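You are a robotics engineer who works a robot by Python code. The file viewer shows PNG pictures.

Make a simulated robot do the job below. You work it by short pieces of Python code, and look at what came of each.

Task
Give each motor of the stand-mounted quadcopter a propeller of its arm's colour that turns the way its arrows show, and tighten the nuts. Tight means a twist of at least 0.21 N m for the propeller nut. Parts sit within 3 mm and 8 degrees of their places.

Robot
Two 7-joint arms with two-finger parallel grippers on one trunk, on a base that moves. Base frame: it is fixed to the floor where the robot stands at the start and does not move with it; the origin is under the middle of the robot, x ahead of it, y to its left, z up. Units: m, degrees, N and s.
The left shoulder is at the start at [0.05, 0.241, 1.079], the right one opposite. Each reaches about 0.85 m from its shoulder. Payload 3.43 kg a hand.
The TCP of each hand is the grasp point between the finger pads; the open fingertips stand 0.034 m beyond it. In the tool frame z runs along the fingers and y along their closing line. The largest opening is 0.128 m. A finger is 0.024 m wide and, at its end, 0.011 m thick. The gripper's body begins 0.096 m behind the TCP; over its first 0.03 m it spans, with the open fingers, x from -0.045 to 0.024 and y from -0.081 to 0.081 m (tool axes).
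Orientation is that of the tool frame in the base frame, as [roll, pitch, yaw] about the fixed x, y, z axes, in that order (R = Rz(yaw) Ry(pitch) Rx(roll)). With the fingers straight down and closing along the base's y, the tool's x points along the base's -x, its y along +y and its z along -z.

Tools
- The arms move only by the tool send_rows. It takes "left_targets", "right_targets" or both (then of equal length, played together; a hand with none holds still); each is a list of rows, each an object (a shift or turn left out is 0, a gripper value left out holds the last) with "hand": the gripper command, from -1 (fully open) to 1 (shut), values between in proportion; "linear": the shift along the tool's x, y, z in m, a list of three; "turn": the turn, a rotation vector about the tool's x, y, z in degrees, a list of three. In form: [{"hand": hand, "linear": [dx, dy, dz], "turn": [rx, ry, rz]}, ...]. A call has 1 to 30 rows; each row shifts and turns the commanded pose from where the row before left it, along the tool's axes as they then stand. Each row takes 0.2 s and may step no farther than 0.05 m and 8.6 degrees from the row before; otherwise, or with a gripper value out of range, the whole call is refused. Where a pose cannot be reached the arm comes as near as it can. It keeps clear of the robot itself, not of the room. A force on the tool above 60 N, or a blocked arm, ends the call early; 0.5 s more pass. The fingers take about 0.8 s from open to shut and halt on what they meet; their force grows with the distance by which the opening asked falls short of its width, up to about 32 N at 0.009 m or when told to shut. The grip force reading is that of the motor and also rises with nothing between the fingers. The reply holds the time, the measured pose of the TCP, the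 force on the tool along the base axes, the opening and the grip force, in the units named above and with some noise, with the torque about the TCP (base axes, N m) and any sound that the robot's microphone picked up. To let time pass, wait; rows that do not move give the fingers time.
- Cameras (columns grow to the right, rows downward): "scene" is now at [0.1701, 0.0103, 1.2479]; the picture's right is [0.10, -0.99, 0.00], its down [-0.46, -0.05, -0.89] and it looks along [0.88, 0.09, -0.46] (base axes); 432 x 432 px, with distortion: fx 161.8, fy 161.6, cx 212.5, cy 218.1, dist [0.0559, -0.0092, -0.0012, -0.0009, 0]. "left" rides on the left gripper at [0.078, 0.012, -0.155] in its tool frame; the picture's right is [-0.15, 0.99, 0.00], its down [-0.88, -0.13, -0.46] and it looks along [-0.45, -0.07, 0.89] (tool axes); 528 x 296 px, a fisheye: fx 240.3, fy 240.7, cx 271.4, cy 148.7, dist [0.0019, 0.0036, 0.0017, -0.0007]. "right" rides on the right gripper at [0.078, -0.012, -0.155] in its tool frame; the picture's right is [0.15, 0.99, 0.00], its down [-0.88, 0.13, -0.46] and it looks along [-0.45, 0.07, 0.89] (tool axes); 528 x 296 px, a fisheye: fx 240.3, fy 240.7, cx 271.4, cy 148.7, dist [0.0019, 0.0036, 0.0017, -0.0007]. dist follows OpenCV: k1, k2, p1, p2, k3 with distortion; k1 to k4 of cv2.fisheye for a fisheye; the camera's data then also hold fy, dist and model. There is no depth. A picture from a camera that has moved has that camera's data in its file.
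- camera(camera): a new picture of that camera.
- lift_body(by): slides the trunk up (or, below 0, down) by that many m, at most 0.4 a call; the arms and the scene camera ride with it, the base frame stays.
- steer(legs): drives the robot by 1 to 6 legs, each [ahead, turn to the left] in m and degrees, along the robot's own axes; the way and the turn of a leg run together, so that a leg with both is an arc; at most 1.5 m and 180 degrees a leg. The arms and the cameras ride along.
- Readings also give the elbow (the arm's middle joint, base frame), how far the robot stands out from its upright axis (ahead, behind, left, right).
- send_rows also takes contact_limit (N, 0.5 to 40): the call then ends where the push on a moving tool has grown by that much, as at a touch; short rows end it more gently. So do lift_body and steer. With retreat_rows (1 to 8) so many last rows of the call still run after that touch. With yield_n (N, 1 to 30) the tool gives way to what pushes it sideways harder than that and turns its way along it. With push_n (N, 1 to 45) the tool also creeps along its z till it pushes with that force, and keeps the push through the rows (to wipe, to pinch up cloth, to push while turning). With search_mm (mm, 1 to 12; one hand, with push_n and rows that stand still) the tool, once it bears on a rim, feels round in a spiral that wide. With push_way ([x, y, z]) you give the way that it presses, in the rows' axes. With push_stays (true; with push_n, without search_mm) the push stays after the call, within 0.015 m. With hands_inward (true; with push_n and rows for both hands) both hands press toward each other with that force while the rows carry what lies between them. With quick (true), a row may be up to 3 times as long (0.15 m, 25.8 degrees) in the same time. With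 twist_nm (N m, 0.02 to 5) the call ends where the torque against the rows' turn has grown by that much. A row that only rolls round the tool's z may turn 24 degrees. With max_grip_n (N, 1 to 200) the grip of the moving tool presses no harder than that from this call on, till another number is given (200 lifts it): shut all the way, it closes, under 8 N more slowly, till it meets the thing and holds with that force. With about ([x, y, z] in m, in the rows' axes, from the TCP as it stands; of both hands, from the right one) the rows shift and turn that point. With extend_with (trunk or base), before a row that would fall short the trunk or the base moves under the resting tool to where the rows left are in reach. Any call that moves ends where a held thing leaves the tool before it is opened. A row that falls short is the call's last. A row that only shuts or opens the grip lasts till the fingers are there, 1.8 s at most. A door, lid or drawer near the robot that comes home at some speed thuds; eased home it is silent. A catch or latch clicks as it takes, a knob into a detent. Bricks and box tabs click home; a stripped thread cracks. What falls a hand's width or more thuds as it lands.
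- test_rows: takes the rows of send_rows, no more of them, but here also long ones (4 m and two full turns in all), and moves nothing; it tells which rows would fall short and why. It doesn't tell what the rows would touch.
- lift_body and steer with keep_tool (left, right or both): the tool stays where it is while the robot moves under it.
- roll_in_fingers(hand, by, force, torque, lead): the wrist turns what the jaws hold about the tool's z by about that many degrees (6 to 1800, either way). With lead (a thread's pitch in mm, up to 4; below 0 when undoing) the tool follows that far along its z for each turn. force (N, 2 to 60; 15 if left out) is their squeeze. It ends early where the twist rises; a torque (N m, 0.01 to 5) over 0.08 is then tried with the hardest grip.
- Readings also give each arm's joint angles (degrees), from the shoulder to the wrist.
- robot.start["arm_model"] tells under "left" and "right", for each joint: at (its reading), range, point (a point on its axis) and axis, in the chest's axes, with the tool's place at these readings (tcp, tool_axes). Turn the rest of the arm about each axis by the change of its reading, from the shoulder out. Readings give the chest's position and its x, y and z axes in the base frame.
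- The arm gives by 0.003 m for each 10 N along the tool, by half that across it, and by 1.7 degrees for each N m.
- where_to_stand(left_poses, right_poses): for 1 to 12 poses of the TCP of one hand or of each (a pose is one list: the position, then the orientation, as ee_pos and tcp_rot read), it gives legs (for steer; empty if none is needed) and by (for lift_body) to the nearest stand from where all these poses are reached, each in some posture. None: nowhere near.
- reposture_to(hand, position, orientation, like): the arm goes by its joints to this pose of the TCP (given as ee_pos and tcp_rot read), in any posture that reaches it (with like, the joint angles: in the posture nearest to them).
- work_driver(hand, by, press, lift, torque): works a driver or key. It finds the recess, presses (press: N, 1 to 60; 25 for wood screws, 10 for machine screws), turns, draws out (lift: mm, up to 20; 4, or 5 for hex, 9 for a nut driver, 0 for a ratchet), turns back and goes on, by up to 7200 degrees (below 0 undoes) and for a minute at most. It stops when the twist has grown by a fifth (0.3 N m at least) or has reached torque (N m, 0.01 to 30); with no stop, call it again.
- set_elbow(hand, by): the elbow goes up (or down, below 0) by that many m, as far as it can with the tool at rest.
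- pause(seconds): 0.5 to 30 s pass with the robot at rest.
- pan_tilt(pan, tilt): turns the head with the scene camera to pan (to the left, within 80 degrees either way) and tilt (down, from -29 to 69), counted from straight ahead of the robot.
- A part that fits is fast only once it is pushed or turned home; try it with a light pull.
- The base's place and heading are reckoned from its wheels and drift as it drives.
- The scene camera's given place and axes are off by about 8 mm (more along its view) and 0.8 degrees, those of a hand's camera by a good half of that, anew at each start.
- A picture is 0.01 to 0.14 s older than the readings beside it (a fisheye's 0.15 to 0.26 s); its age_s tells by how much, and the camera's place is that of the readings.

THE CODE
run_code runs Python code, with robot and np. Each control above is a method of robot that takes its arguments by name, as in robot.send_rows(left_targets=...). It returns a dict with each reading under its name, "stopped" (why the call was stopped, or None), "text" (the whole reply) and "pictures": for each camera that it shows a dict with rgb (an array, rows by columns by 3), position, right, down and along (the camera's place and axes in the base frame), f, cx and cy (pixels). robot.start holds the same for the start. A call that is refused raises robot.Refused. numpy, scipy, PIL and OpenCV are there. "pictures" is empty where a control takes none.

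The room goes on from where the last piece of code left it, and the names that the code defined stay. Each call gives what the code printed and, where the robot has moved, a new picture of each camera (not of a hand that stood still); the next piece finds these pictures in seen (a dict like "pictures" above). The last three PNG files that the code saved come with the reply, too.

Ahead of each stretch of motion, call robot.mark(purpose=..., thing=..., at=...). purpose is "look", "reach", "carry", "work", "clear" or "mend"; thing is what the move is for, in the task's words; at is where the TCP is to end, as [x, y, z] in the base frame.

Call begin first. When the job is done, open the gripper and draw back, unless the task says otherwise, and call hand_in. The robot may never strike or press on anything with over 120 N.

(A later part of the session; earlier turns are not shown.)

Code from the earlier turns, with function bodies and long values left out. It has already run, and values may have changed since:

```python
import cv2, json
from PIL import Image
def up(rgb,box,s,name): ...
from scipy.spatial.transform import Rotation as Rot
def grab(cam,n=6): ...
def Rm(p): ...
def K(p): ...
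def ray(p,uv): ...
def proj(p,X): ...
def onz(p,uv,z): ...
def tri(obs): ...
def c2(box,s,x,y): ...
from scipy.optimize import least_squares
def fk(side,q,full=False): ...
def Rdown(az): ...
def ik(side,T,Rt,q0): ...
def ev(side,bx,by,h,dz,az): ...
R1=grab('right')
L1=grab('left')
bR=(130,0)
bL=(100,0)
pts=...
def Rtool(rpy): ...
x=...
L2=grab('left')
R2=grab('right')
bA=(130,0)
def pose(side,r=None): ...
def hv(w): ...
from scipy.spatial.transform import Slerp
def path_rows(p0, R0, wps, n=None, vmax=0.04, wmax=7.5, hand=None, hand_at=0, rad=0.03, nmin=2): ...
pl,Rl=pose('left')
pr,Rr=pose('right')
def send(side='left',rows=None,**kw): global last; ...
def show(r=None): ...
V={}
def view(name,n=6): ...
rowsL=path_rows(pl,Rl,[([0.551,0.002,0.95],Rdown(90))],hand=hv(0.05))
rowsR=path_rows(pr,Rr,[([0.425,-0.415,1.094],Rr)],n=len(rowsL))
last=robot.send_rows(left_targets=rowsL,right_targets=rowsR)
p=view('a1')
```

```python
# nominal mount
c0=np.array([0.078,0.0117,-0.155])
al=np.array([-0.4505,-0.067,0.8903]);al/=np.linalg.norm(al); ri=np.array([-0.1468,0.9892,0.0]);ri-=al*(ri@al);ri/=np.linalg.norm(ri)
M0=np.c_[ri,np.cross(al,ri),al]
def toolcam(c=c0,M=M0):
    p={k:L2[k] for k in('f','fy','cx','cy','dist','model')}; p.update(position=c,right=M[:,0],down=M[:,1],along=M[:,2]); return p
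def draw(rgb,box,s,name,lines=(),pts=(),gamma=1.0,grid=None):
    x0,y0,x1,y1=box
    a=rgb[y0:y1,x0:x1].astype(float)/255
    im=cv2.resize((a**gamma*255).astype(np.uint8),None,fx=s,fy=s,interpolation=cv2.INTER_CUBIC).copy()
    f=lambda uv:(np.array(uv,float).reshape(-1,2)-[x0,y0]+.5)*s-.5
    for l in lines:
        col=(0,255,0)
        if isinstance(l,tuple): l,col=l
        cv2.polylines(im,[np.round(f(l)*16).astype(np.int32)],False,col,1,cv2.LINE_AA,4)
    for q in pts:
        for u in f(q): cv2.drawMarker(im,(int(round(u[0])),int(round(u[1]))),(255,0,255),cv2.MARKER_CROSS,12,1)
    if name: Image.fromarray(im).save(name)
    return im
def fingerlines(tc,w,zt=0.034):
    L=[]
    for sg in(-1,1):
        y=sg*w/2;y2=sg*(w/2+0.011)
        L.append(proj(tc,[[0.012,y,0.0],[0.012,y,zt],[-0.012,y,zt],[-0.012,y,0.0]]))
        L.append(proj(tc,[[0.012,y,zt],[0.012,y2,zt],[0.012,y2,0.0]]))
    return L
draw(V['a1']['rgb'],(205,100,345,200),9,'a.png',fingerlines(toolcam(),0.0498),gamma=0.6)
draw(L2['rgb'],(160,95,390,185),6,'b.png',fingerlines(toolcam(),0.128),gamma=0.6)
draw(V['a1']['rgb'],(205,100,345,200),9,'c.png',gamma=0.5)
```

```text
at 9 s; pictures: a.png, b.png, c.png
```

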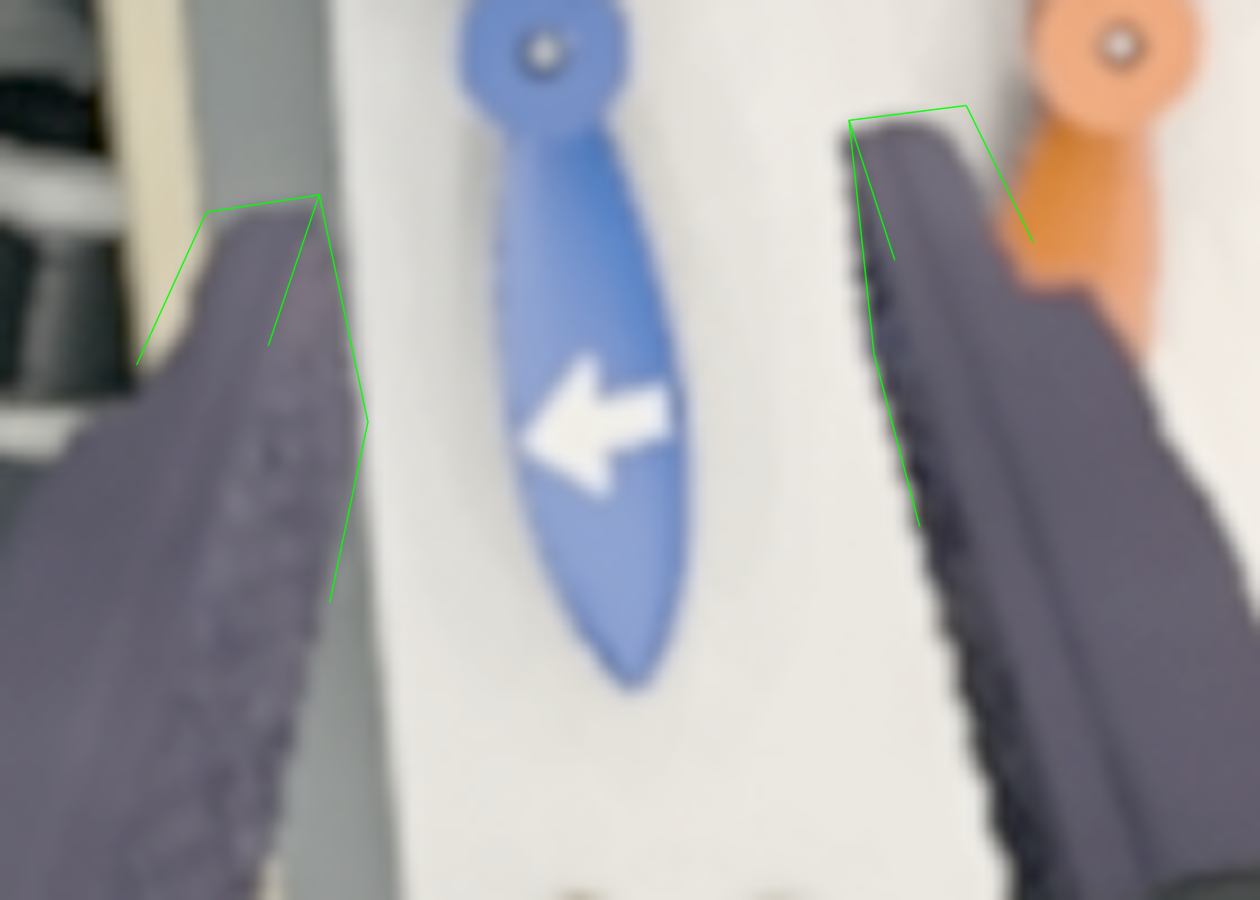

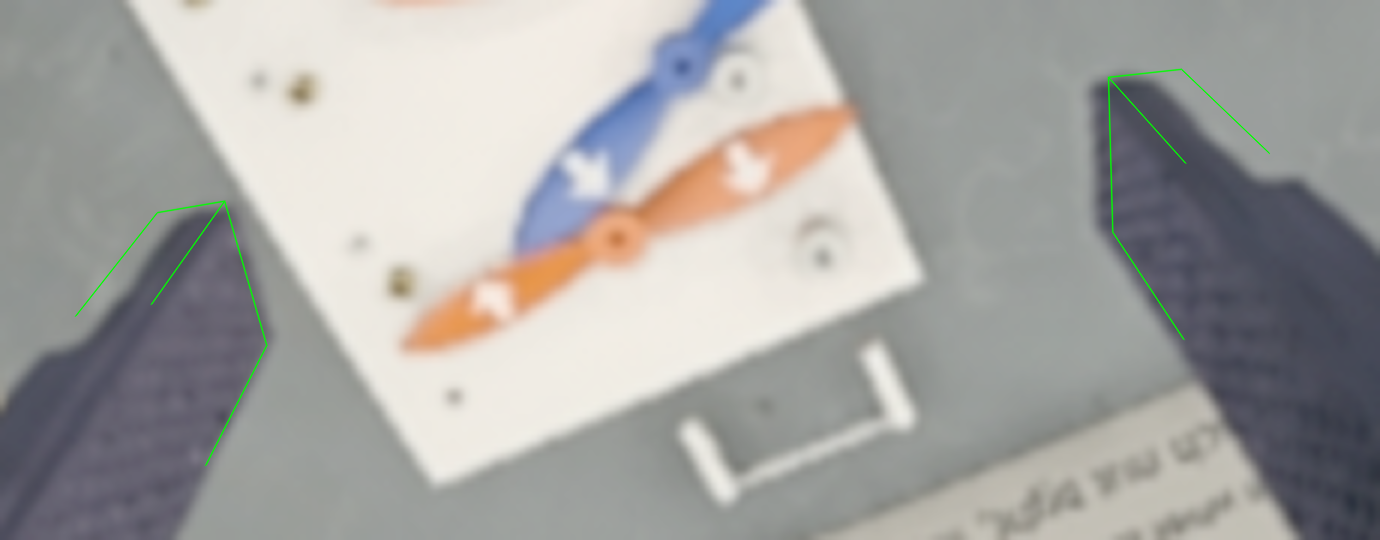

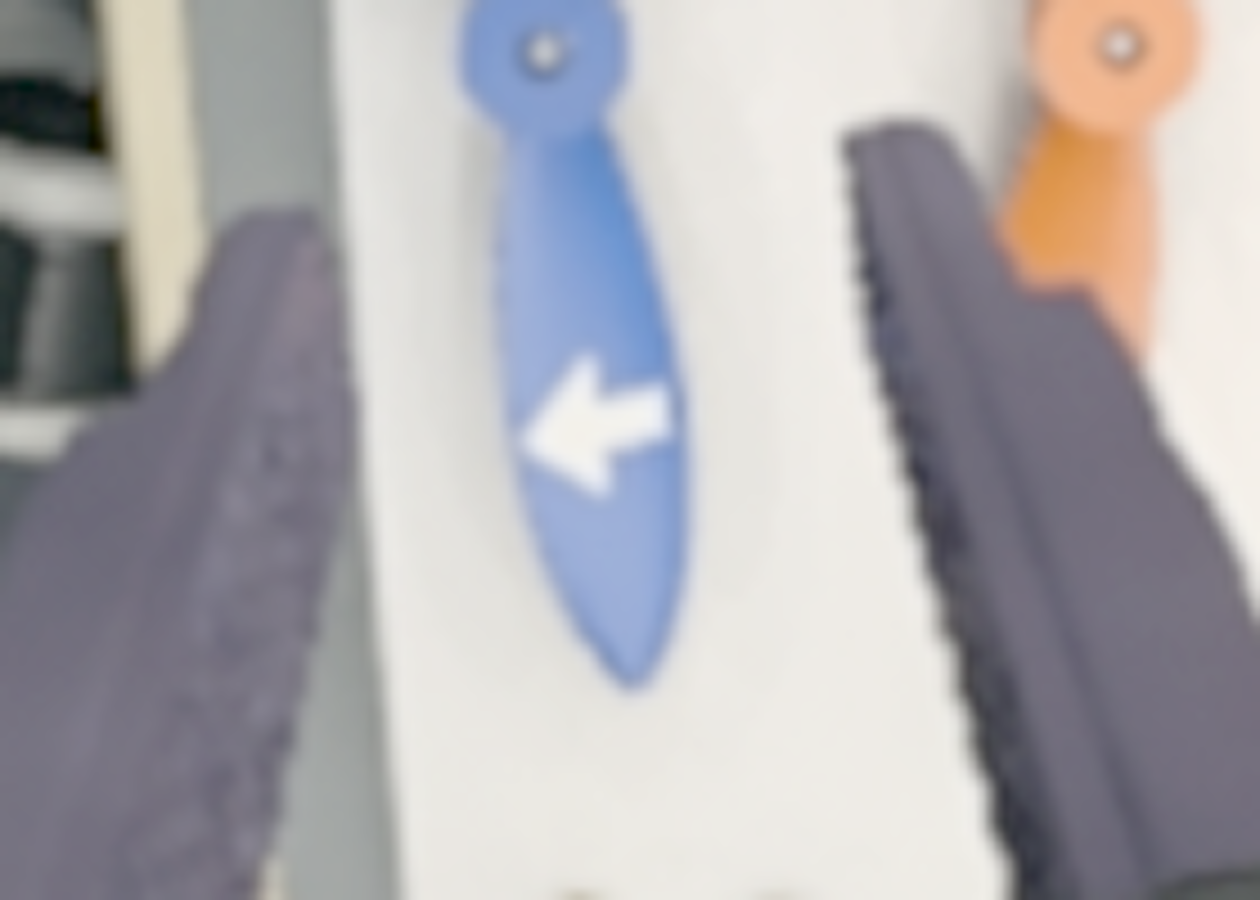

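```python
from scipy.ndimage import map_coordinates, gaussian_filter
from scipy.optimize import minimize
def samp(im,uv):
    return np.stack([map_coordinates(im[...,k],[uv[:,1],uv[:,0]],order=1,mode='nearest') for k in range(im.shape[2])],1)
def symc(p,uv,r,search=2.0):
    im=p['rgb'].astype(float)
    g=np.mgrid[-r:r+.01:.5,0:r+.01:.5].reshape(2,-1).T; g=g[np.hypot(*g.T)<=r]
    def cost(c):
        a=samp(im,c+g);b=samp(im,c-g); return ((a-b)**2).mean()/(np.r_[a,b].var(0).mean()+4)
    cs=[np.array(uv)+[dx,dy] for dx in np.arange(-search,search+.01,.5) for dy in np.arange(-search,search+.01,.5)]
    c=min(cs,key=cost); s=minimize(cost,c,method='Nelder-Mead',options=dict(xatol=.01,fatol=1e-5,initial_simplex=[c,c+[.3,0],c+[0,.3]]))
    return s.x
def corner(p,uv):
    g=cv2.cvtColor(p['rgb'],cv2.COLOR_RGB2GRAY).astype(np.float32)
    return cv2.cornerSubPix(g,np.array([[uv]],np.float32),(5,5),(1,1),(3,50,1e-3))[0,0].astype(float)
R3=grab('right')
VW=dict(L1=(L1,'L',1),R1=(R1,'R',1),L2=(L2,'L',2),R2=(R2,'R',2),a1=(V['a1'],'L',2))
OBS=[]
def add(v,n,uv,kind='s',r=2.5):
    p=VW[v][0]
    u=symc(p,uv,r,1.0) if kind=='s' else corner(p,uv) if kind=='c' else np.array(uv,float)
    OBS.append((v,n,u))
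for n,(a,b,c) in pts.items():
    k='c' if n.startswith('mc') else 's'
    if a: add('R1',n,c2(bR,4,*a),k)
    if b and n!='P3': add('L1',n,c2(bL,3,*b),k)
for n,a in dict(P1=(483,177),P2=(551,309),P3=(576,423),P4=(533,539),N1=(227,320),N2=(253,374),N3=(324,439),N4=(389,568),pin3=(295,434),pin4=(361,543),pin5=(425,644),mc1=(163,301),mc2=(515,98),mc3=(413,705),mc4=(737,567),peg=(671,548),peg3=(614,431)).items():
    add('L2',n,c2(bA,4,*a),'c' if n.startswith('mc') else 's')
for n,a in dict(P1=(890,257),P2=(886,362),P3=(849,437),P4=(784,510),N1=(664,269),N2=(663,321),N3=(687,392),mc1=(614,227),mc2=(908,206),mc3=(629,601),mc4=(870,553)).items():
    add('R2',n,c2(bA,3,*a),'c' if n.startswith('mc') else 's')
for n,a in dict(P1=(661,422),P2=(918,420),P3=(1090,458),P4=(1192,593),N1=(679,814),mc2=(561,311),mc4=(1377,336),peg=(1320,424),peg3=(1135,416)).items():
    add('a1',n,c2((100,0),4,*a),'c' if n.startswith('mc') else 's')
FING=[((0.012,-0.0249,0.034),c2((205,100),9,317,207)),((0.012,0.0249,0.034),c2((205,100),9,842,131)),((-0.012,-0.0249,0.034),c2((205,100),9,360,425)),
      ((0.012,-0.064,0.034),c2((160,95),6,229,203)),((-0.012,-0.064,0.034),c2((160,95),6,270,340)),((0.012,0.064,0.034),c2((160,95),6,1091,83)),((-0.012,0.064,0.034),c2((160,95),6,1096,232))]
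def corr(p,m,e=np.zeros(6),st=None):
    # m: mount error in camera axes (m, rad); e: pose error of this view in base axes
    q=dict(p);M=Rm(p);pos=p['position']+M@m[:3]+e[:3];M=Rot.from_rotvec(e[3:]).as_matrix()@M@Rot.from_rotvec(m[3:]).as_matrix()
    if st is not None:
        Rz=Rot.from_rotvec([0,0,st[2]]).as_matrix();o=np.array([0.25,0,0]);pos=Rz@(pos-o)+o+[st[0],st[1],0];M=Rz@M
    q.update(position=pos,right=M[:,0],down=M[:,1],along=M[:,2]);return q
def bundle(sig=0.3,sf=0.6,verbose=True):
    global mL,mR,PT,EV
    names=sorted({n for v,n,u in OBS if sum(1 for o in OBS if o[1]==n)>1}); vs=list(VW)
    X0=np.array([tri([(VW[v][0],u) for v,m,u in OBS if m==n])[0] for n in names])
    by={v:([names.index(n) for vv,n,u in OBS if vv==v and n in names],np.array([u for vv,n,u in OBS if vv==v and n in names])) for v in vs}
    def un(x): return x[:6],x[6:12],x[12:15],x[15:15+6*len(vs)].reshape(-1,6),x[15+6*len(vs):].reshape(-1,3)
    def f(x,det=False):
        a,b,st,E,X=un(x);res=[];D={}
        for i,v in enumerate(vs):
            p,k,s=VW[v]
            if len(by[v][0])==0: continue
            q=corr(p,a if k=='L' else b,E[i],st if s==1 else None)
            d=(proj(q,X[by[v][0]]).reshape(-1,2)-by[v][1]);D[v]=d;res.append(d.ravel()/sig)
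        d=proj(corr(toolcam(),a),[F[0] for F in FING])-np.array([F[1] for F in FING]);D['fing']=d;res.append(d.ravel()/sf)
        pr=np.array([.003]*3+[np.radians(.35)]*3)
        res+= [a/pr,b/pr,st/[.003,.003,.01],(E/np.array([.0006]*3+[np.radians(.12)]*3)).ravel()]
        return D if det else np.concatenate(res)
    x0=np.r_[np.zeros(15+6*len(vs)),X0.ravel()]
    s=least_squares(f,x0,x_scale=1e-3,loss='soft_l1',f_scale=2.0)
    mL,mR,st,E,X=un(s.x);PT=dict(zip(names,X));EV=dict(zip(vs,E))
    sd=np.sqrt(np.diag(np.linalg.inv(s.jac.T@s.jac)))
    print('mL',mL[:3]*1e3,np.degrees(mL[3:]),'sd',sd[:3]*1e3,np.degrees(sd[3:6]));print('mR',mR[:3]*1e3,np.degrees(mR[3:]),'st',st)
    D=f(s.x,True)
    for v in D: print(v,'rms',np.sqrt((D[v]**2).mean()).round(2),'max',np.abs(D[v]).max().round(2),(EV[v][:3]*1e3).round(1) if v in EV else D[v].round(1).tolist(),np.degrees(EV[v][3:]).round(2) if v in EV else '')
    if verbose:
        for n in names: print(n,PT[n])
bundle()
```

```text
mL [ 0.7304  0.0984 -5.0884] [ 0.0347  0.0601 -0.0386] sd [0.7818 0.6646 0.8274] [0.17   0.1948 0.1614]
mR [-1.1062 -1.6731 -1.0562] [0.2652 0.3076 0.0625] st [-0.0023 -0.0008  0.0114]
L1 rms 0.69 max 2.46 [-0.1  0.2 -0.1] [ 0.08  0.05 -0.12]
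R1 rms 0.39 max 1.43 [ 0.1 -0.2 -0. ] [-0.06 -0.02  0.13]
L2 rms 0.32 max 1.61 [-0.2 -0.2 -0.1] [-0.07  0.05 -0.03]
R2 rms 0.43 max 1.52 [-0.   0.2  0.1] [ 0.11  0.01 -0.11]
a1 rms 0.2 max 0.63 [ 0.3 -0.   0.1] [-0.03 -0.05  0.19]
fing rms 0.44 max 0.97 [[-0.1, -0.7], [-1.0, -0.3], [0.4, -0.3], [-0.0, 0.2], [-0.0, 0.8], [0.2, 0.1], [0.1, 0.5]] 
N1 [ 0.5274 -0.1563  0.8219]
N2 [ 0.5609 -0.1622  0.8223]
N3 [ 0.6149 -0.1525  0.8222]
N4 [ 0.6994 -0.1681  0.8228]
P1 [0.5464 0.0043 0.8415]
P2 [ 0.6214 -0.0047  0.8424]
P3 [ 0.6834 -0.0293  0.8243]
P4 [ 0.728  -0.0853  0.8274]
mc1 [ 0.4952 -0.1826  0.8182]
mc2 [0.5202 0.0382 0.8192]
mc3 [ 0.7897 -0.2152  0.8114]
mc4 [0.8088 0.0044 0.8184]
peg [ 0.7709 -0.022   0.8363]
peg3 [ 0.696  -0.0134  0.8353]
pin3 [ 0.6032 -0.1645  0.8206]
pin4 [ 0.6774 -0.1724  0.821 ]
pin5 [ 0.7521 -0.1812  0.8209]
at 9 s; pictures: none, as the robot has not moved
```

```python
OBS=[o for o in OBS if not (o[1]=='mc3')]
def tool(p):
    R=Rm(p)@M0.T; U,_,Vt=np.linalg.svd(R); R=U@Vt
    return p['position']-R@c0,R
def cur():
    p=robot.camera(camera='left')['pictures']['left']; return tool(p)
def move(wps,hand=None,n=None,vmax=0.04,wmax=7.5,hand_at=0,rad=0.03,nmin=2,test=False,**kw):
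    p0,R0=cur()
    rows=path_rows(p0,R0,[(w[0],Rdown(w[1]) if np.isscalar(w[1]) else w[1]) for w in wps],n=n,vmax=vmax,wmax=wmax,hand=hand,hand_at=hand_at,rad=rad,nmin=nmin)
    t=robot.test_rows(left_targets=rows)['text']
    if test or 'every row is in reach' not in t:
        print(len(rows),t); 
        if not test: raise RuntimeError('not in reach')
        return rows
    send('left',rows,**kw); p,R=cur(); print('   cam-derived',p,'err mm',((p-np.array(wps[-1][0]))*1e3).round(1),'tilt',np.degrees(R[:2,2]).round(2),'az',np.degrees(np.arctan2(R[1,0],R[0,0])).round(1))
print(tool(V['a1'])[0])
robot.mark(purpose="reach",thing="blue clockwise propeller",at=[0.5464,0.0043,0.87])
move([([0.5464,0.0043,0.886],90)],hand=hv(0.036),vmax=0.025)
p=view('a2'); q=corr(p,mL)
draw(p['rgb'],(180,30,420,220),5,'a.png',fingerlines(corr(toolcam(),mL),last['left_opening']),[proj(q,np.array(list(PT.values())))],gamma=0.8)
```

```text
[0.5515 0.0027 0.9507]
t 10.5 stop: None | pos [0.5453, 0.0034, 0.8867] [180.0, 0.2, 89.8] F [0.3, -1.6, -0.3] T [-0.02, -0.01, 0.02] open 0.036 0.0 q [106.9, 39.6, -95.5, 138.9, 102.5, -83.6, 31.6] elb [0.6868, 0.2695, 1.1525] chest z 1.0794
   >> left joints allow a turn about the tool's z of: [200.0, -180.0]
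   cam-derived [0.5457 0.0025 0.8863] err mm [-0.7 -1.8  0.3] tilt [ 0.05 -0.2 ] az 89.7
at 10 s; pictures: scene, left, a.png
```

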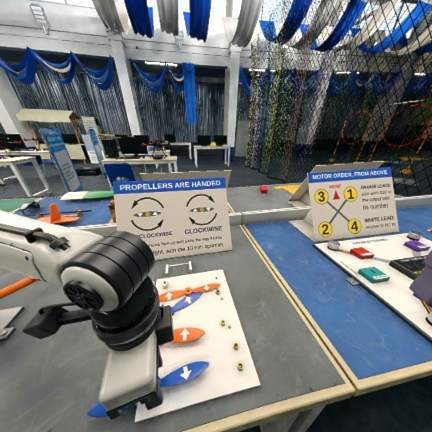

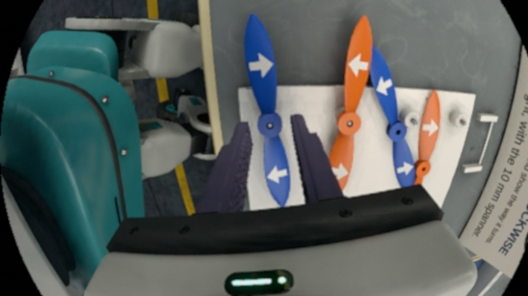

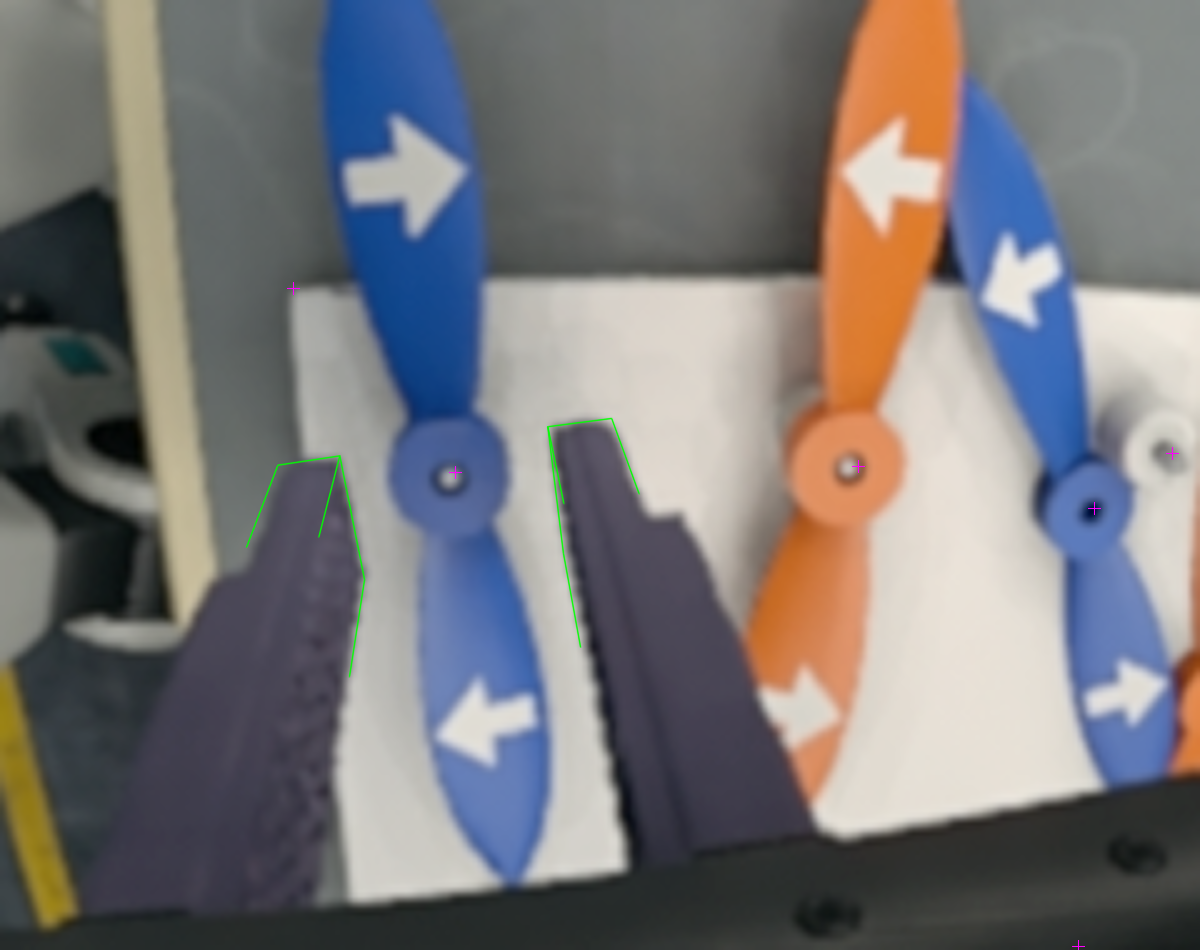

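```python
VW['a2']=(V['a2'],'L',2)
b=(180,30)
for n,a in dict(P1=(450,479),P2=(849,468),P3=(1091,510),mc2=(290,289),peg3=(1166,455)).items(): add('a2',n,c2(b,5,*a),'c' if n.startswith('mc') else 's',3)
for n in ['P4','peg','mc4']:
    add('a2',n,proj(corr(V['a2'],mL),PT[n]),'c' if n.startswith('mc') else 's',3)
bundle(verbose=False)
def TC(): return corr(toolcam(),mL)
def circ(c,r,R=np.eye(3),n=48):
    a=np.linspace(0,2*np.pi,n+1); return np.array(c)+ (np.c_[r*np.cos(a),r*np.sin(a),0*a])@R.T
def edgefit(p,c,r,free='xyr',arcs=None,w=2.0,ch=None,it=4,n=72,R=np.eye(3),sign=0):
    # fit a 3D circle (axis R[:,2]) to the strongest radial edge in picture p
    im=p['rgb'].astype(float); im=im if ch is None else (im@np.array(ch))[...,None]
    c=np.array(c,float); a=np.linspace(0,360,n,endpoint=False)
    if arcs: a=np.array([x for x in a if any((x-lo)%360<=(hi-lo) for lo,hi in arcs)])
    U=np.c_[np.cos(np.radians(a)),np.sin(np.radians(a)),0*a]@R.T
    ts=np.arange(-w,w+.01,.1)
    for _ in range(it):
        uv=proj(p,c+r*U); nn=proj(p,c+r*1.01*U)-uv; Tn=proj(p,c+r*U+1e-4*np.cross(R[:,2],U))-uv
        N=np.c_[Tn[:,1],-Tn[:,0]];N/=np.linalg.norm(N,axis=1,keepdims=True);N*=np.sign((N*nn).sum(1))[:,None]
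        E=[];W=[]
        for u,m in zip(uv,N):
            d=samp(im,u+(ts[:,None]+.7)*m)-samp(im,u+(ts[:,None]-.7)*m)
            g=np.linalg.norm(d,axis=1) if sign==0 else np.maximum(sign*d[:,0],0)
            k=g.argmax(); ww=np.maximum(g-0.75*g[k],0)*(np.abs(ts-ts[k])<1.3)
            E.append(u+m*(ww@ts)/(ww.sum()+1e-9));W.append(min(g[k]/25,1)*(0<k<len(ts)-1))
        E=np.array(E);W=np.array(W)
        idx=['xyzr'.index(k) for k in free]; x=np.r_[c,r]
        def f(y):
            z=x.copy();z[idx]=y; return ((proj(p,z[:3]+z[3]*U)-E)*N).sum(1)*W
        s=least_squares(f,x[idx],x_scale=1e-3,loss='soft_l1',f_scale=.25);x[idx]=s.x;c,r=x[:3],x[3]
    return c,r,float(np.sqrt((s.fun**2).mean()))
for v in ['a1','a2']:
    for n in ['P1','P2']:
        q=corr(V[v],mL,EV[v]); print(v,n,PT[n],edgefit(q,PT[n]+[0,0,.001],0.011))
u=[o[2] for o in OBS if o[0]=='a2' and o[1]=='P1'][0]
q=corr(V['a2'],mL,EV['a2']); tp,tR=tool(V['a2']); tp=tp+EV['a2'][:3]
print('hub z in tool',tp[2]-PT['P1'][2], onz(TC(),u,tp[2]-PT['P1'][2]))
tc=TC();tc['rgb']=V['a2']['rgb']
print(edgefit(tc,onz(TC(),u,0.044),0.011,'xyz'))
```

```text
mL [ 0.9559  0.0621 -5.2189] [ 0.0266  0.0059 -0.0706] sd [0.7478 0.6316 0.8248] [0.1599 0.1865 0.16  ]
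mR [-1.9025 -2.2465 -1.0138] [0.2486 0.2144 0.0517] st [-0.003  -0.0009  0.0125]
L1 rms 0.52 max 2.44 [-0.2  0.2 -0. ] [ 0.09  0.06 -0.08]
R1 rms 0.46 max 1.77 [ 0.1 -0.3 -0.1] [-0.06 -0.    0.07]
L2 rms 0.13 max 0.36 [-0.2 -0.2 -0.1] [-0.09  0.07 -0.07]
R2 rms 0.48 max 1.82 [-0.1  0.2  0.1] [ 0.09 -0.   -0.06]
a1 rms 0.16 max 0.36 [ 0.2 -0.3 -0.2] [-0.05  0.01  0.2 ]
a2 rms 0.17 max 0.35 [0.3 0.3 0.3] [ 0.01 -0.07  0.  ]
fing rms 0.44 max 1.01 [[-0.1, -0.7], [-1.0, -0.2], [0.4, -0.3], [0.0, 0.1], [-0.0, 0.8], [0.1, 0.1], [0.1, 0.5]] 
a1 P1 [0.5458 0.0034 0.8402] (array([0.5459, 0.0035, 0.8412]), np.float64(0.011607949765951222), 0.47962437272511044)
a1 P2 [ 0.6211 -0.0055  0.8401] (array([ 0.6208, -0.0055,  0.8411]), np.float64(0.011512048341592033), 0.39498696234670466)
a2 P1 [0.5458 0.0034 0.8402] (array([0.5456, 0.0034, 0.8412]), np.float64(0.011602914589590072), 0.5519792046315309)
a2 P2 [ 0.6211 -0.0055  0.8401] (array([ 0.6206, -0.0055,  0.8411]), np.float64(0.01150365732006897), 0.1904562952854148)
hub z in tool 0.046380052492687396 [ 0.0004 -0.0006  0.0464]
(array([0.0048, 0.    , 0.0348]), np.float64(0.011), 0.5529147974529978)
at 10 s; pictures: none, as the robot has not moved
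```

```python
CMD=[np.array([0.5457,0.0032,0.8862]),Rdown(89.8)]
def azof(R): return float(np.degrees(np.arctan2(R[1,0],R[0,0]))%360)
def report():
    p,R=cur(); print('   cam pose',p,'- CMD mm',((p-CMD[0])*1e3).round(1),'read-CMD',((np.array(last['left_ee_pos'])-CMD[0])*1e3).round(1),'tilt',np.degrees(R[:2,2]).round(2),'az',round(azof(R),1))
def resync():
    p,R=cur(); CMD[0]=(p+np.array(last['left_ee_pos']))/2; CMD[1]=R
def move(wps,hand=None,n=None,vmax=0.04,wmax=7.5,hand_at=0,rad=0.03,nmin=2,test=False,pre=(),post=(),**kw):
    W=[(np.array(w[0],float),Rdown(w[1]) if np.isscalar(w[1]) else w[1]) for w in wps]
    rows=list(pre)+path_rows(CMD[0],CMD[1],W,n=n,vmax=vmax,wmax=wmax,hand=hand,hand_at=hand_at,rad=rad,nmin=nmin)+list(post)
    t=robot.test_rows(left_targets=rows)['text']
    if test or 'every row is in reach' not in t:
        print(len(rows),t)
        if not test: raise RuntimeError('not in reach')
        return rows
    send('left',rows,**kw)
    CMD[0],CMD[1]=W[-1]
    report()
    if last['stopped']: resync()
robot.mark(purpose="reach",thing="blue clockwise propeller",at=[0.5453,0.0035,0.8695])
move([([0.5453,0.0035,0.8693],89.8)],vmax=0.012,post=[dict(hand=1.0)])
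p=view('a3')
draw(p['rgb'],(210,80,340,180),9,'a.png',fingerlines(TC(),last['left_opening']),gamma=0.8)
```

```text
t 12.3 stop: None | pos [0.5458, 0.0045, 0.8681] [180.0, 0.2, 89.8] F [-0.2, -0.3, -0.3] T [0.02, -0.02, -0.01] open 0.0201 32.0 q [105.3, 39.6, -98.6, 139.7, 98.5, -81.8, 32.3] elb [0.6906, 0.2676, 1.1408] chest z 1.0801
   >> left joints allow a turn about the tool's z of: [200.0, -140.0]
   cam pose [0.5467 0.0048 0.8675] - CMD mm [ 1.4  1.3 -1.8] read-CMD [ 0.5  1.  -1.2] tilt [ 0.02 -0.22] az 89.7
at 12 s; pictures: scene, left, a.png
```

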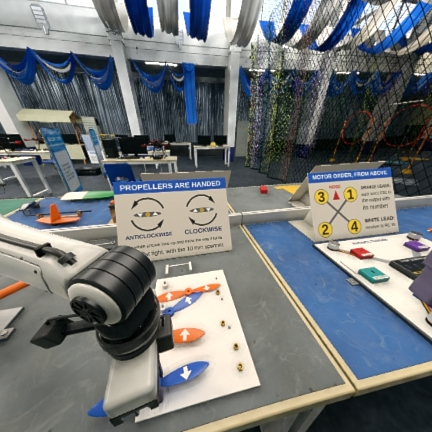

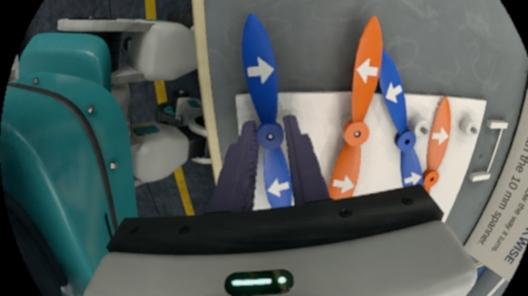

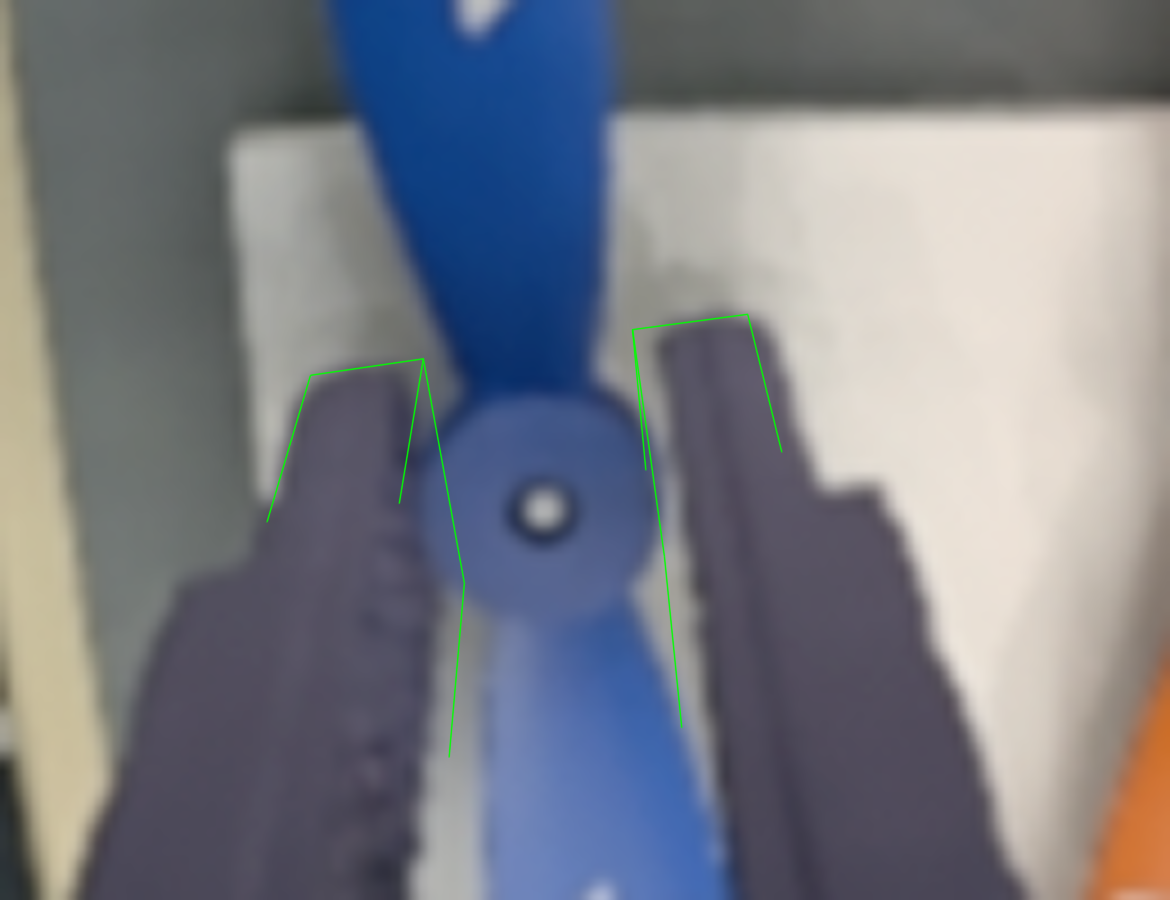

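```python
def settle():
    global last
    last=robot.pause(seconds=0.5)
settle(); show(); report()
p=view('a3')
draw(p['rgb'],(210,80,340,180),9,'a.png',fingerlines(TC(),last['left_opening']),gamma=0.8)
VW['a3']=(V['a3'],'L',2)
for n in ['P2','P3','P4','peg','peg3','mc4','mc2']:
    u=proj(corr(V['a3'],mL),PT[n]); k='c' if n.startswith('mc') else 's'
    if k=='s': u=symc(V['a3'],u,3,2.5)
    add('a3',n,u,k,3); print(n,OBS[-1][2]-proj(corr(V['a3'],mL),PT[n]))
bundle(verbose=False)
```

```text
t 12.8 stop: None | pos [0.5459, 0.0045, 0.8681] [180.0, 0.2, 89.8] F [0.7, -0.8, 1.2] T [0.02, 0.01, -0.01] open 0.0201 32.3 q [105.3, 39.6, -98.6, 139.7, 98.5, -81.8, 32.3] elb [0.6913, 0.2672, 1.1438] chest z 1.0801
   cam pose [0.5466 0.0048 0.8675] - CMD mm [ 1.3  1.3 -1.8] read-CMD [ 0.6  1.  -1.2] tilt [ 0.03 -0.22] az 89.8
P2 [0.9176 0.4748]
P3 [-2.7161 -2.2761]
P4 [1.0965 0.3252]
peg [1.3484 0.0367]
peg3 [1.7475 0.4903]
mc4 [1.1114 0.0216]
mc2 [0.3388 0.337 ]
mL [ 0.9658  0.0257 -5.1989] [ 0.0157  0.0034 -0.0646] sd [0.7279 0.6145 0.8232] [0.1548 0.1817 0.159 ]
mR [-1.506  -2.3477 -0.9266] [0.2036 0.2365 0.0468] st [-0.0029 -0.0011  0.0127]
L1 rms 0.51 max 2.43 [-0.2  0.2 -0. ] [ 0.09  0.06 -0.07]
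R1 rms 0.37 max 1.26 [ 0.1 -0.3 -0.1] [-0.06 -0.    0.07]
L2 rms 0.14 max 0.42 [-0.2 -0.2 -0.1] [-0.08  0.07 -0.03]
R2 rms 0.44 max 1.37 [-0.1  0.3  0.1] [ 0.09 -0.   -0.06]
a1 rms 0.28 max 0.88 [ 0.2 -0.3 -0.1] [-0.05 -0.02  0.23]
a2 rms 0.43 max 1.25 [0.3 0.3 0.7] [ 0.01 -0.1   0.02]
a3 rms 0.83 max 2.63 [-0.  -0.1 -0.4] [-0.    0.06 -0.08]
fing rms 0.44 max 1.01 [[-0.1, -0.7], [-1.0, -0.2], [0.4, -0.3], [0.0, 0.1], [-0.0, 0.8], [0.1, 0.1], [0.1, 0.5]]
at 13 s; pictures: scene, a.png
```

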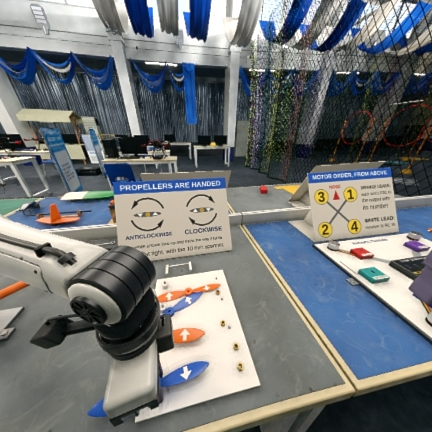

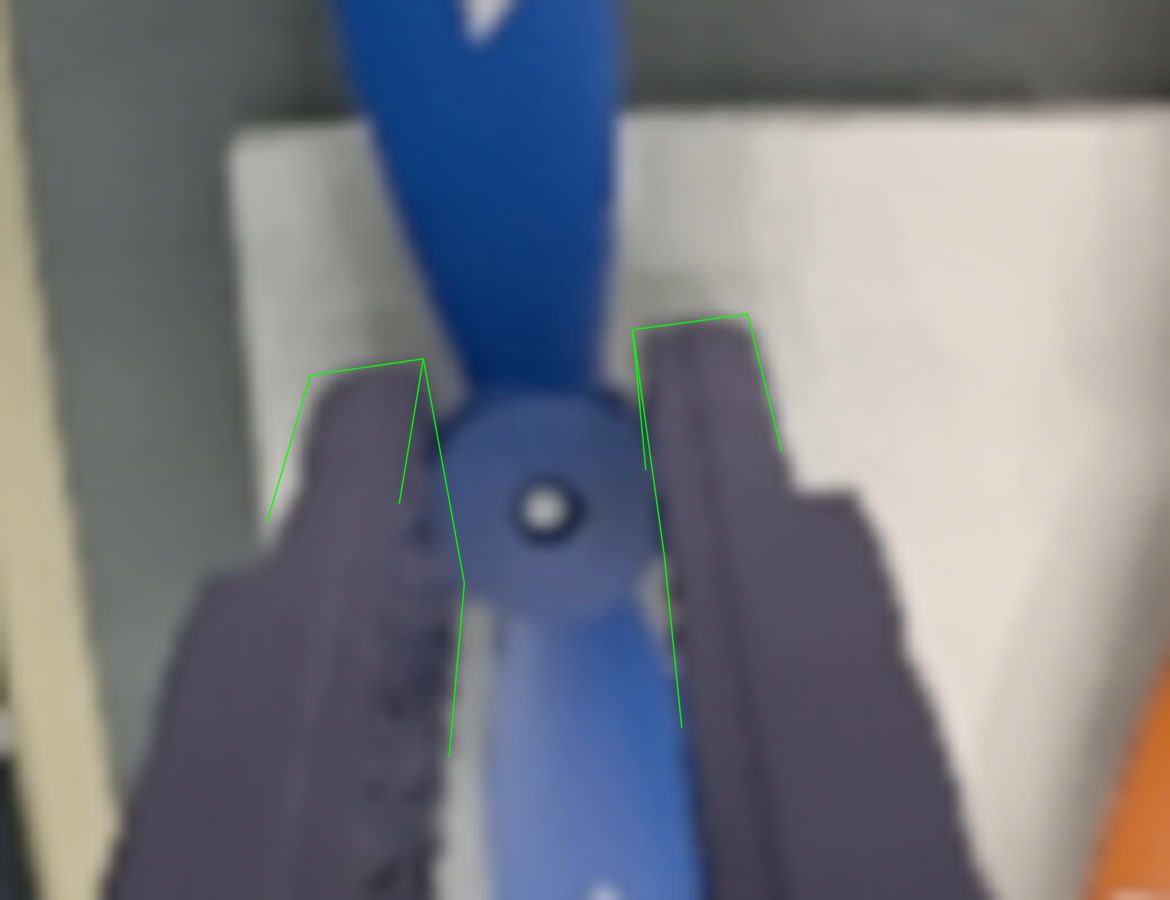

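```python
OBS=[o for o in OBS if not (o[0]=='a3' and o[1]=='P3')]
bundle(verbose=False)
ST=np.array([-0.0029,-0.0011,0.0127])
qL1=corr(L1,mL,EV['L1'],ST); qL2=corr(L2,mL,EV['L2']); qR2=corr(R2,mR,EV['R2']); qR1=corr(R1,mR,EV['R1'],ST)
draw(L1['rgb'],(320,60,480,130),8,'a.png',gamma=0.8)
draw(L2['rgb'],(380,0,528,145),8,'b.png',gamma=0.8)
draw(R1['rgb'],(440,130,528,260),8,'c.png',gamma=0.8)
```

```text
mL [ 0.8378  0.0535 -5.1877] [ 0.0231  0.0342 -0.0569] sd [0.7271 0.6143 0.8231] [0.1547 0.1815 0.1588]
mR [-1.1362 -2.0452 -0.8495] [0.2309 0.2525 0.0523] st [-0.0028 -0.0012  0.0127]
L1 rms 0.52 max 2.44 [-0.2  0.2 -0. ] [ 0.08  0.06 -0.07]
R1 rms 0.46 max 1.76 [ 0.1 -0.3 -0.1] [-0.06 -0.    0.07]
L2 rms 0.13 max 0.37 [-0.2 -0.2 -0.1] [-0.09  0.07 -0.05]
R2 rms 0.47 max 1.81 [-0.1  0.3  0.1] [ 0.09 -0.   -0.06]
a1 rms 0.16 max 0.3 [ 0.2 -0.2 -0. ] [-0.06 -0.02  0.23]
a2 rms 0.18 max 0.36 [0.3 0.3 0.8] [-0.   -0.1   0.03]
a3 rms 0.09 max 0.25 [-0.1 -0.1 -0.6] [ 0.02  0.05 -0.07]
fing rms 0.44 max 0.99 [[-0.1, -0.7], [-1.0, -0.2], [0.4, -0.3], [0.0, 0.1], [-0.0, 0.8], [0.1, 0.1], [0.1, 0.5]]
at 13 s; pictures: a.png, b.png, c.png
```

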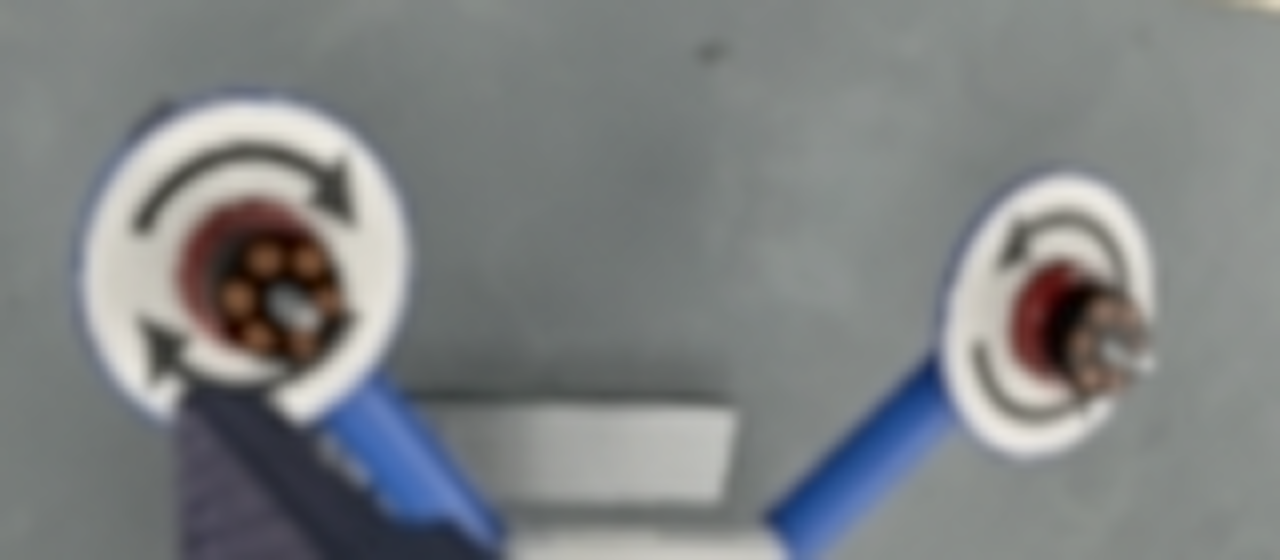

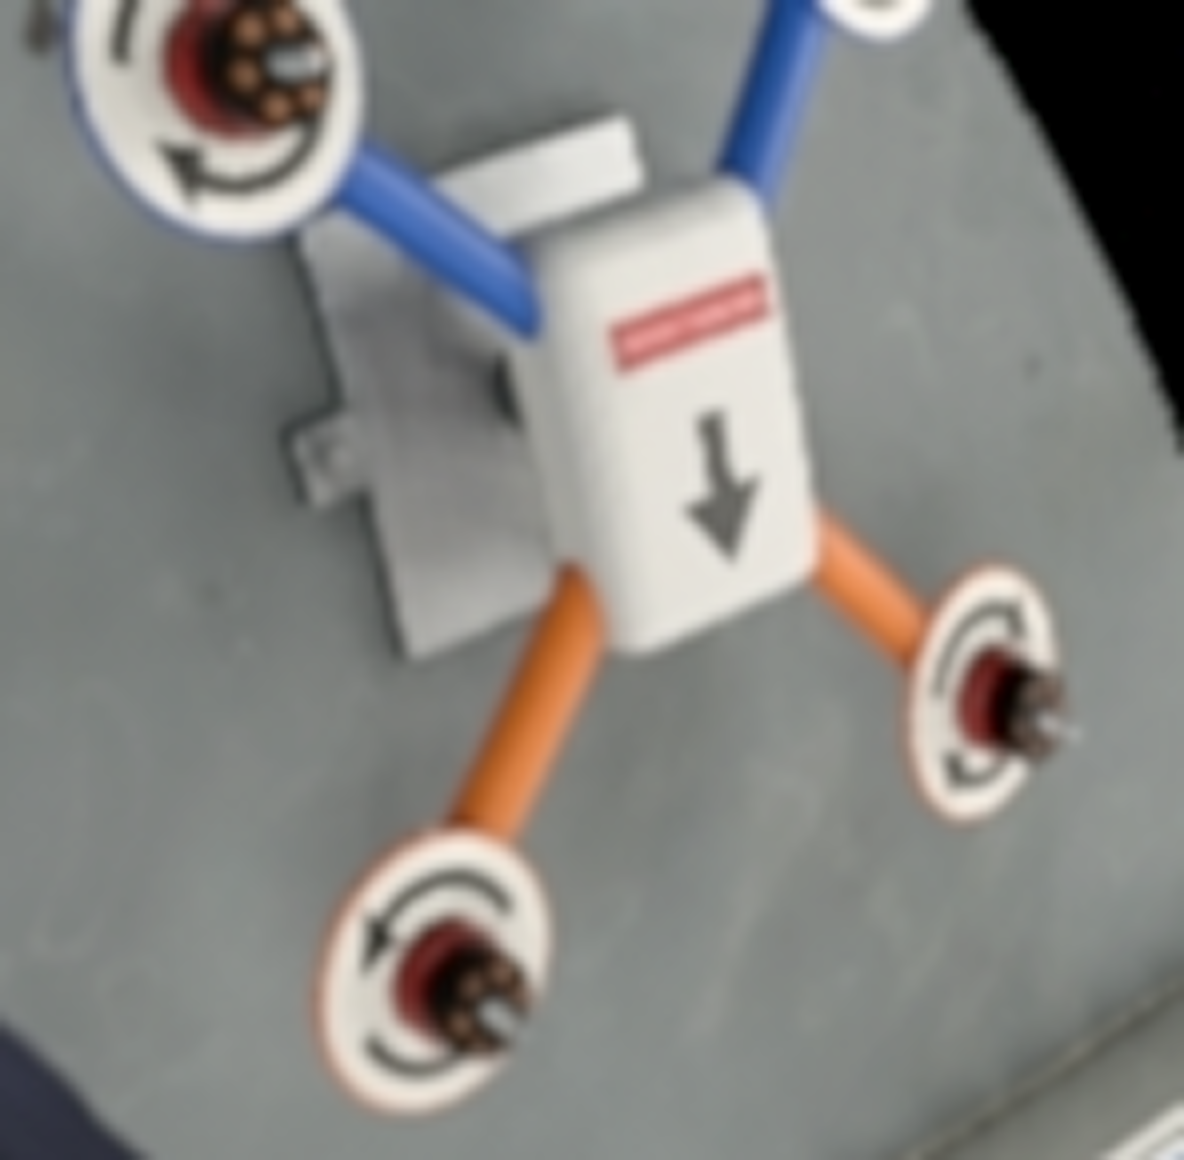

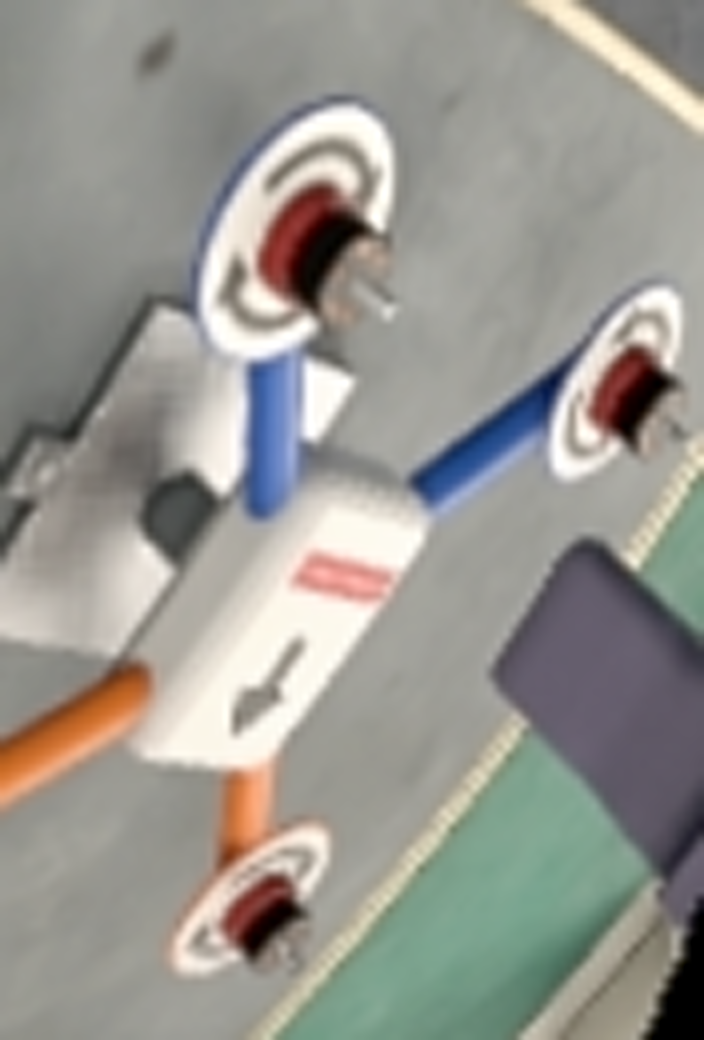

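```python
A=lambda x,y:(qL1,c2((320,60),8,x,y));B=lambda x,y:(qL2,c2((380,0),8,x,y));C=lambda x,y:(qR1,c2((440,130),8,x,y))
print('NR tip',tri([A(310,320),B(318,60),C(389,311)]))
print('NR top',tri([A(284,298),B(282,62),C(356,283)]))
print('NR disc',tri([A(246,268),C(298,230)]))
print('NL tip',tri([A(1143,363),C(688,436)]))
print('NL top',tri([A(1108,342),C(662,421)]))
print('NL disc',tri([A(1048,315),C(617,382)]))
print('FL tip',tri([B(1070,731),C(299,968)]))
print('FL top',tri([B(1037,714),C(283,947)]))
print('FL disc',tri([B(983,695),C(251,900)]))
print('FR disc',onz(*B(436,970),0.92),'top',onz(*B(490,1007),0.942),onz(*B(517,1030),0.958))
print('body',tri([B(733,562),C(233,733)]),tri([B(690,322),C(342,578)]))
for n,q,c in [('NR',qL1,onz(*A(246,268),0.92)),('NR',qL2,onz(*A(246,268),0.92)),('NL',qL1,onz(*A(1048,315),0.92)),('FR',qL2,onz(*B(436,970),0.92)),('FL',qL2,onz(*B(983,695),0.92))]:
    print(n,edgefit(q,c,0.038,ch=[.3,.7,0],sign=-1,w=3))
```

```text
NR tip (array([0.6249, 0.3032, 0.939 ]), [array([-0. ,  0.1]), array([-0.1, -0.6]), array([-0.2,  0.3])])
NR top (array([0.6242, 0.3024, 0.9246]), [array([0.2, 0.4]), array([-0.3, -0.6]), array([-0.1,  0.2])])
NR disc (array([0.623 , 0.3019, 0.8973]), [array([-0. , -0.3]), array([-0.1,  0.2])])
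NL tip (array([0.6497, 0.5507, 0.9385]), [array([ 0. , -0.8]), array([-0.2,  0.6])])
NL top (array([0.6497, 0.5483, 0.9261]), [array([0. , 0.1]), array([ 0., -0.])])
NL disc (array([0.6494, 0.5461, 0.9013]), [array([ 0. , -0.1]), array([-0. ,  0.1])])
FL tip (array([0.8956, 0.5143, 0.9425]), [array([-0. , -0.3]), array([-0.1,  0.2])])
FL top (array([0.8926, 0.5101, 0.9319]), [array([0. , 0.1]), array([ 0.1, -0.1])])
FL disc (array([0.8956, 0.5143, 0.9038]), [array([-0. , -0.3]), array([-0.1,  0.2])])
FR disc [0.8556 0.262  0.92  ] top [0.8585 0.264  0.942 ] [0.8566 0.2616 0.958 ]
body (array([0.8009, 0.4051, 0.9094]), [array([-0.1, -0.7]), array([-0.3,  0.5])]) (array([0.7341, 0.4131, 0.9082]), [array([-0.1, -0.4]), array([-0.2,  0.3])])
NR (array([0.6181, 0.2956, 0.92  ]), np.float64(0.038445780528203216), 0.29724151902459883)
NR (array([0.6218, 0.2899, 0.92  ]), np.float64(0.03866752633736377), 0.449265524249772)
NL (array([0.6442, 0.5316, 0.92  ]), np.float64(0.0384321721487846), 0.3280676262341565)
FR (array([0.8577, 0.2629, 0.92  ]), np.float64(0.038883146475531996), 0.22692548787694267)
FL (array([0.884 , 0.4978, 0.92  ]), np.float64(0.038955403448778965), 0.09522611957517597)
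at 13 s; pictures: none, as the robot has not moved
```

```python
MOT=dict(NR=np.array([0.624,0.302]),NL=np.array([0.650,0.548]),FL=np.array([0.897,0.518]),FR=np.array([0.871,0.272]))
def view(name,n=6,wait=True):
    if wait: settle()
    p=grab('left',n); p['read']={k:v for k,v in last.items() if k not in('pictures','text')}
    pc,Rc=tool(p); pr,Rr=pose('left')
    p['raw']=(pc,Rc); p['cmd']=(CMD[0].copy(),CMD[1].copy())
    P=0.5*CMD[0]+0.25*pc+0.25*pr
    R=Rot.from_matrix([CMD[1],Rc,Rr]).mean([0.2,0.4,0.4]).as_matrix(); M=R@M0
    p.update(position=P+R@c0,right=M[:,0],down=M[:,1],along=M[:,2]); V[name]=p; return p
robot.mark(purpose="carry",thing="blue clockwise propeller",at=[0.624,0.302,0.962])
move([([0.5453,0.0035,0.925],89.8),([0.585,0.15,1.005],90),([0.596,0.285,1.0],90)],rad=0.03,vmax=0.035)
p=view('b1'); q=corr(p,mL)
draw(p['rgb'],(210,40,370,180),7,'a.png',[proj(q,circ([*MOT['NR'],0.9],0.04))],[proj(q,[[*MOT['NR'],0.925],[*MOT['NR'],0.941]])],gamma=0.8)
```

```text
13 left hand would fall short: row 10, 11, 12, 13 (row 10: joint 6 at its end (1 is at the shoulder); short by 0.007 m and 0.0 degrees; another posture of the arm reaches the last pose; with extend_with the robot looks for a place from which the rows are in reach)
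Traceback (most recent call last):
  File "code21", line 12, in <module>
    move([([0.5453,0.0035,0.925],89.8),([0.585,0.15,1.005],90),([0.596,0.285,1.0],90)],rad=0.03,vmax=0.035)
    ~~~~^^^^^^^^^^^^^^^^^^^^^^^^^^^^^^^^^^^^^^^^^^^^^^^^^^^^^^^^^^^^^^^^^^^^^^^^^^^^^^^^^^^^^^^^^^^^^^^^^^^
  File "code17", line 14, in move
    if not test: raise RuntimeError('not in reach')
                 ^^^^^^^^^^^^^^^^^^^^^^^^^^^^^^^^^^
RuntimeError: not in reach
at 13 s; pictures: scene
```

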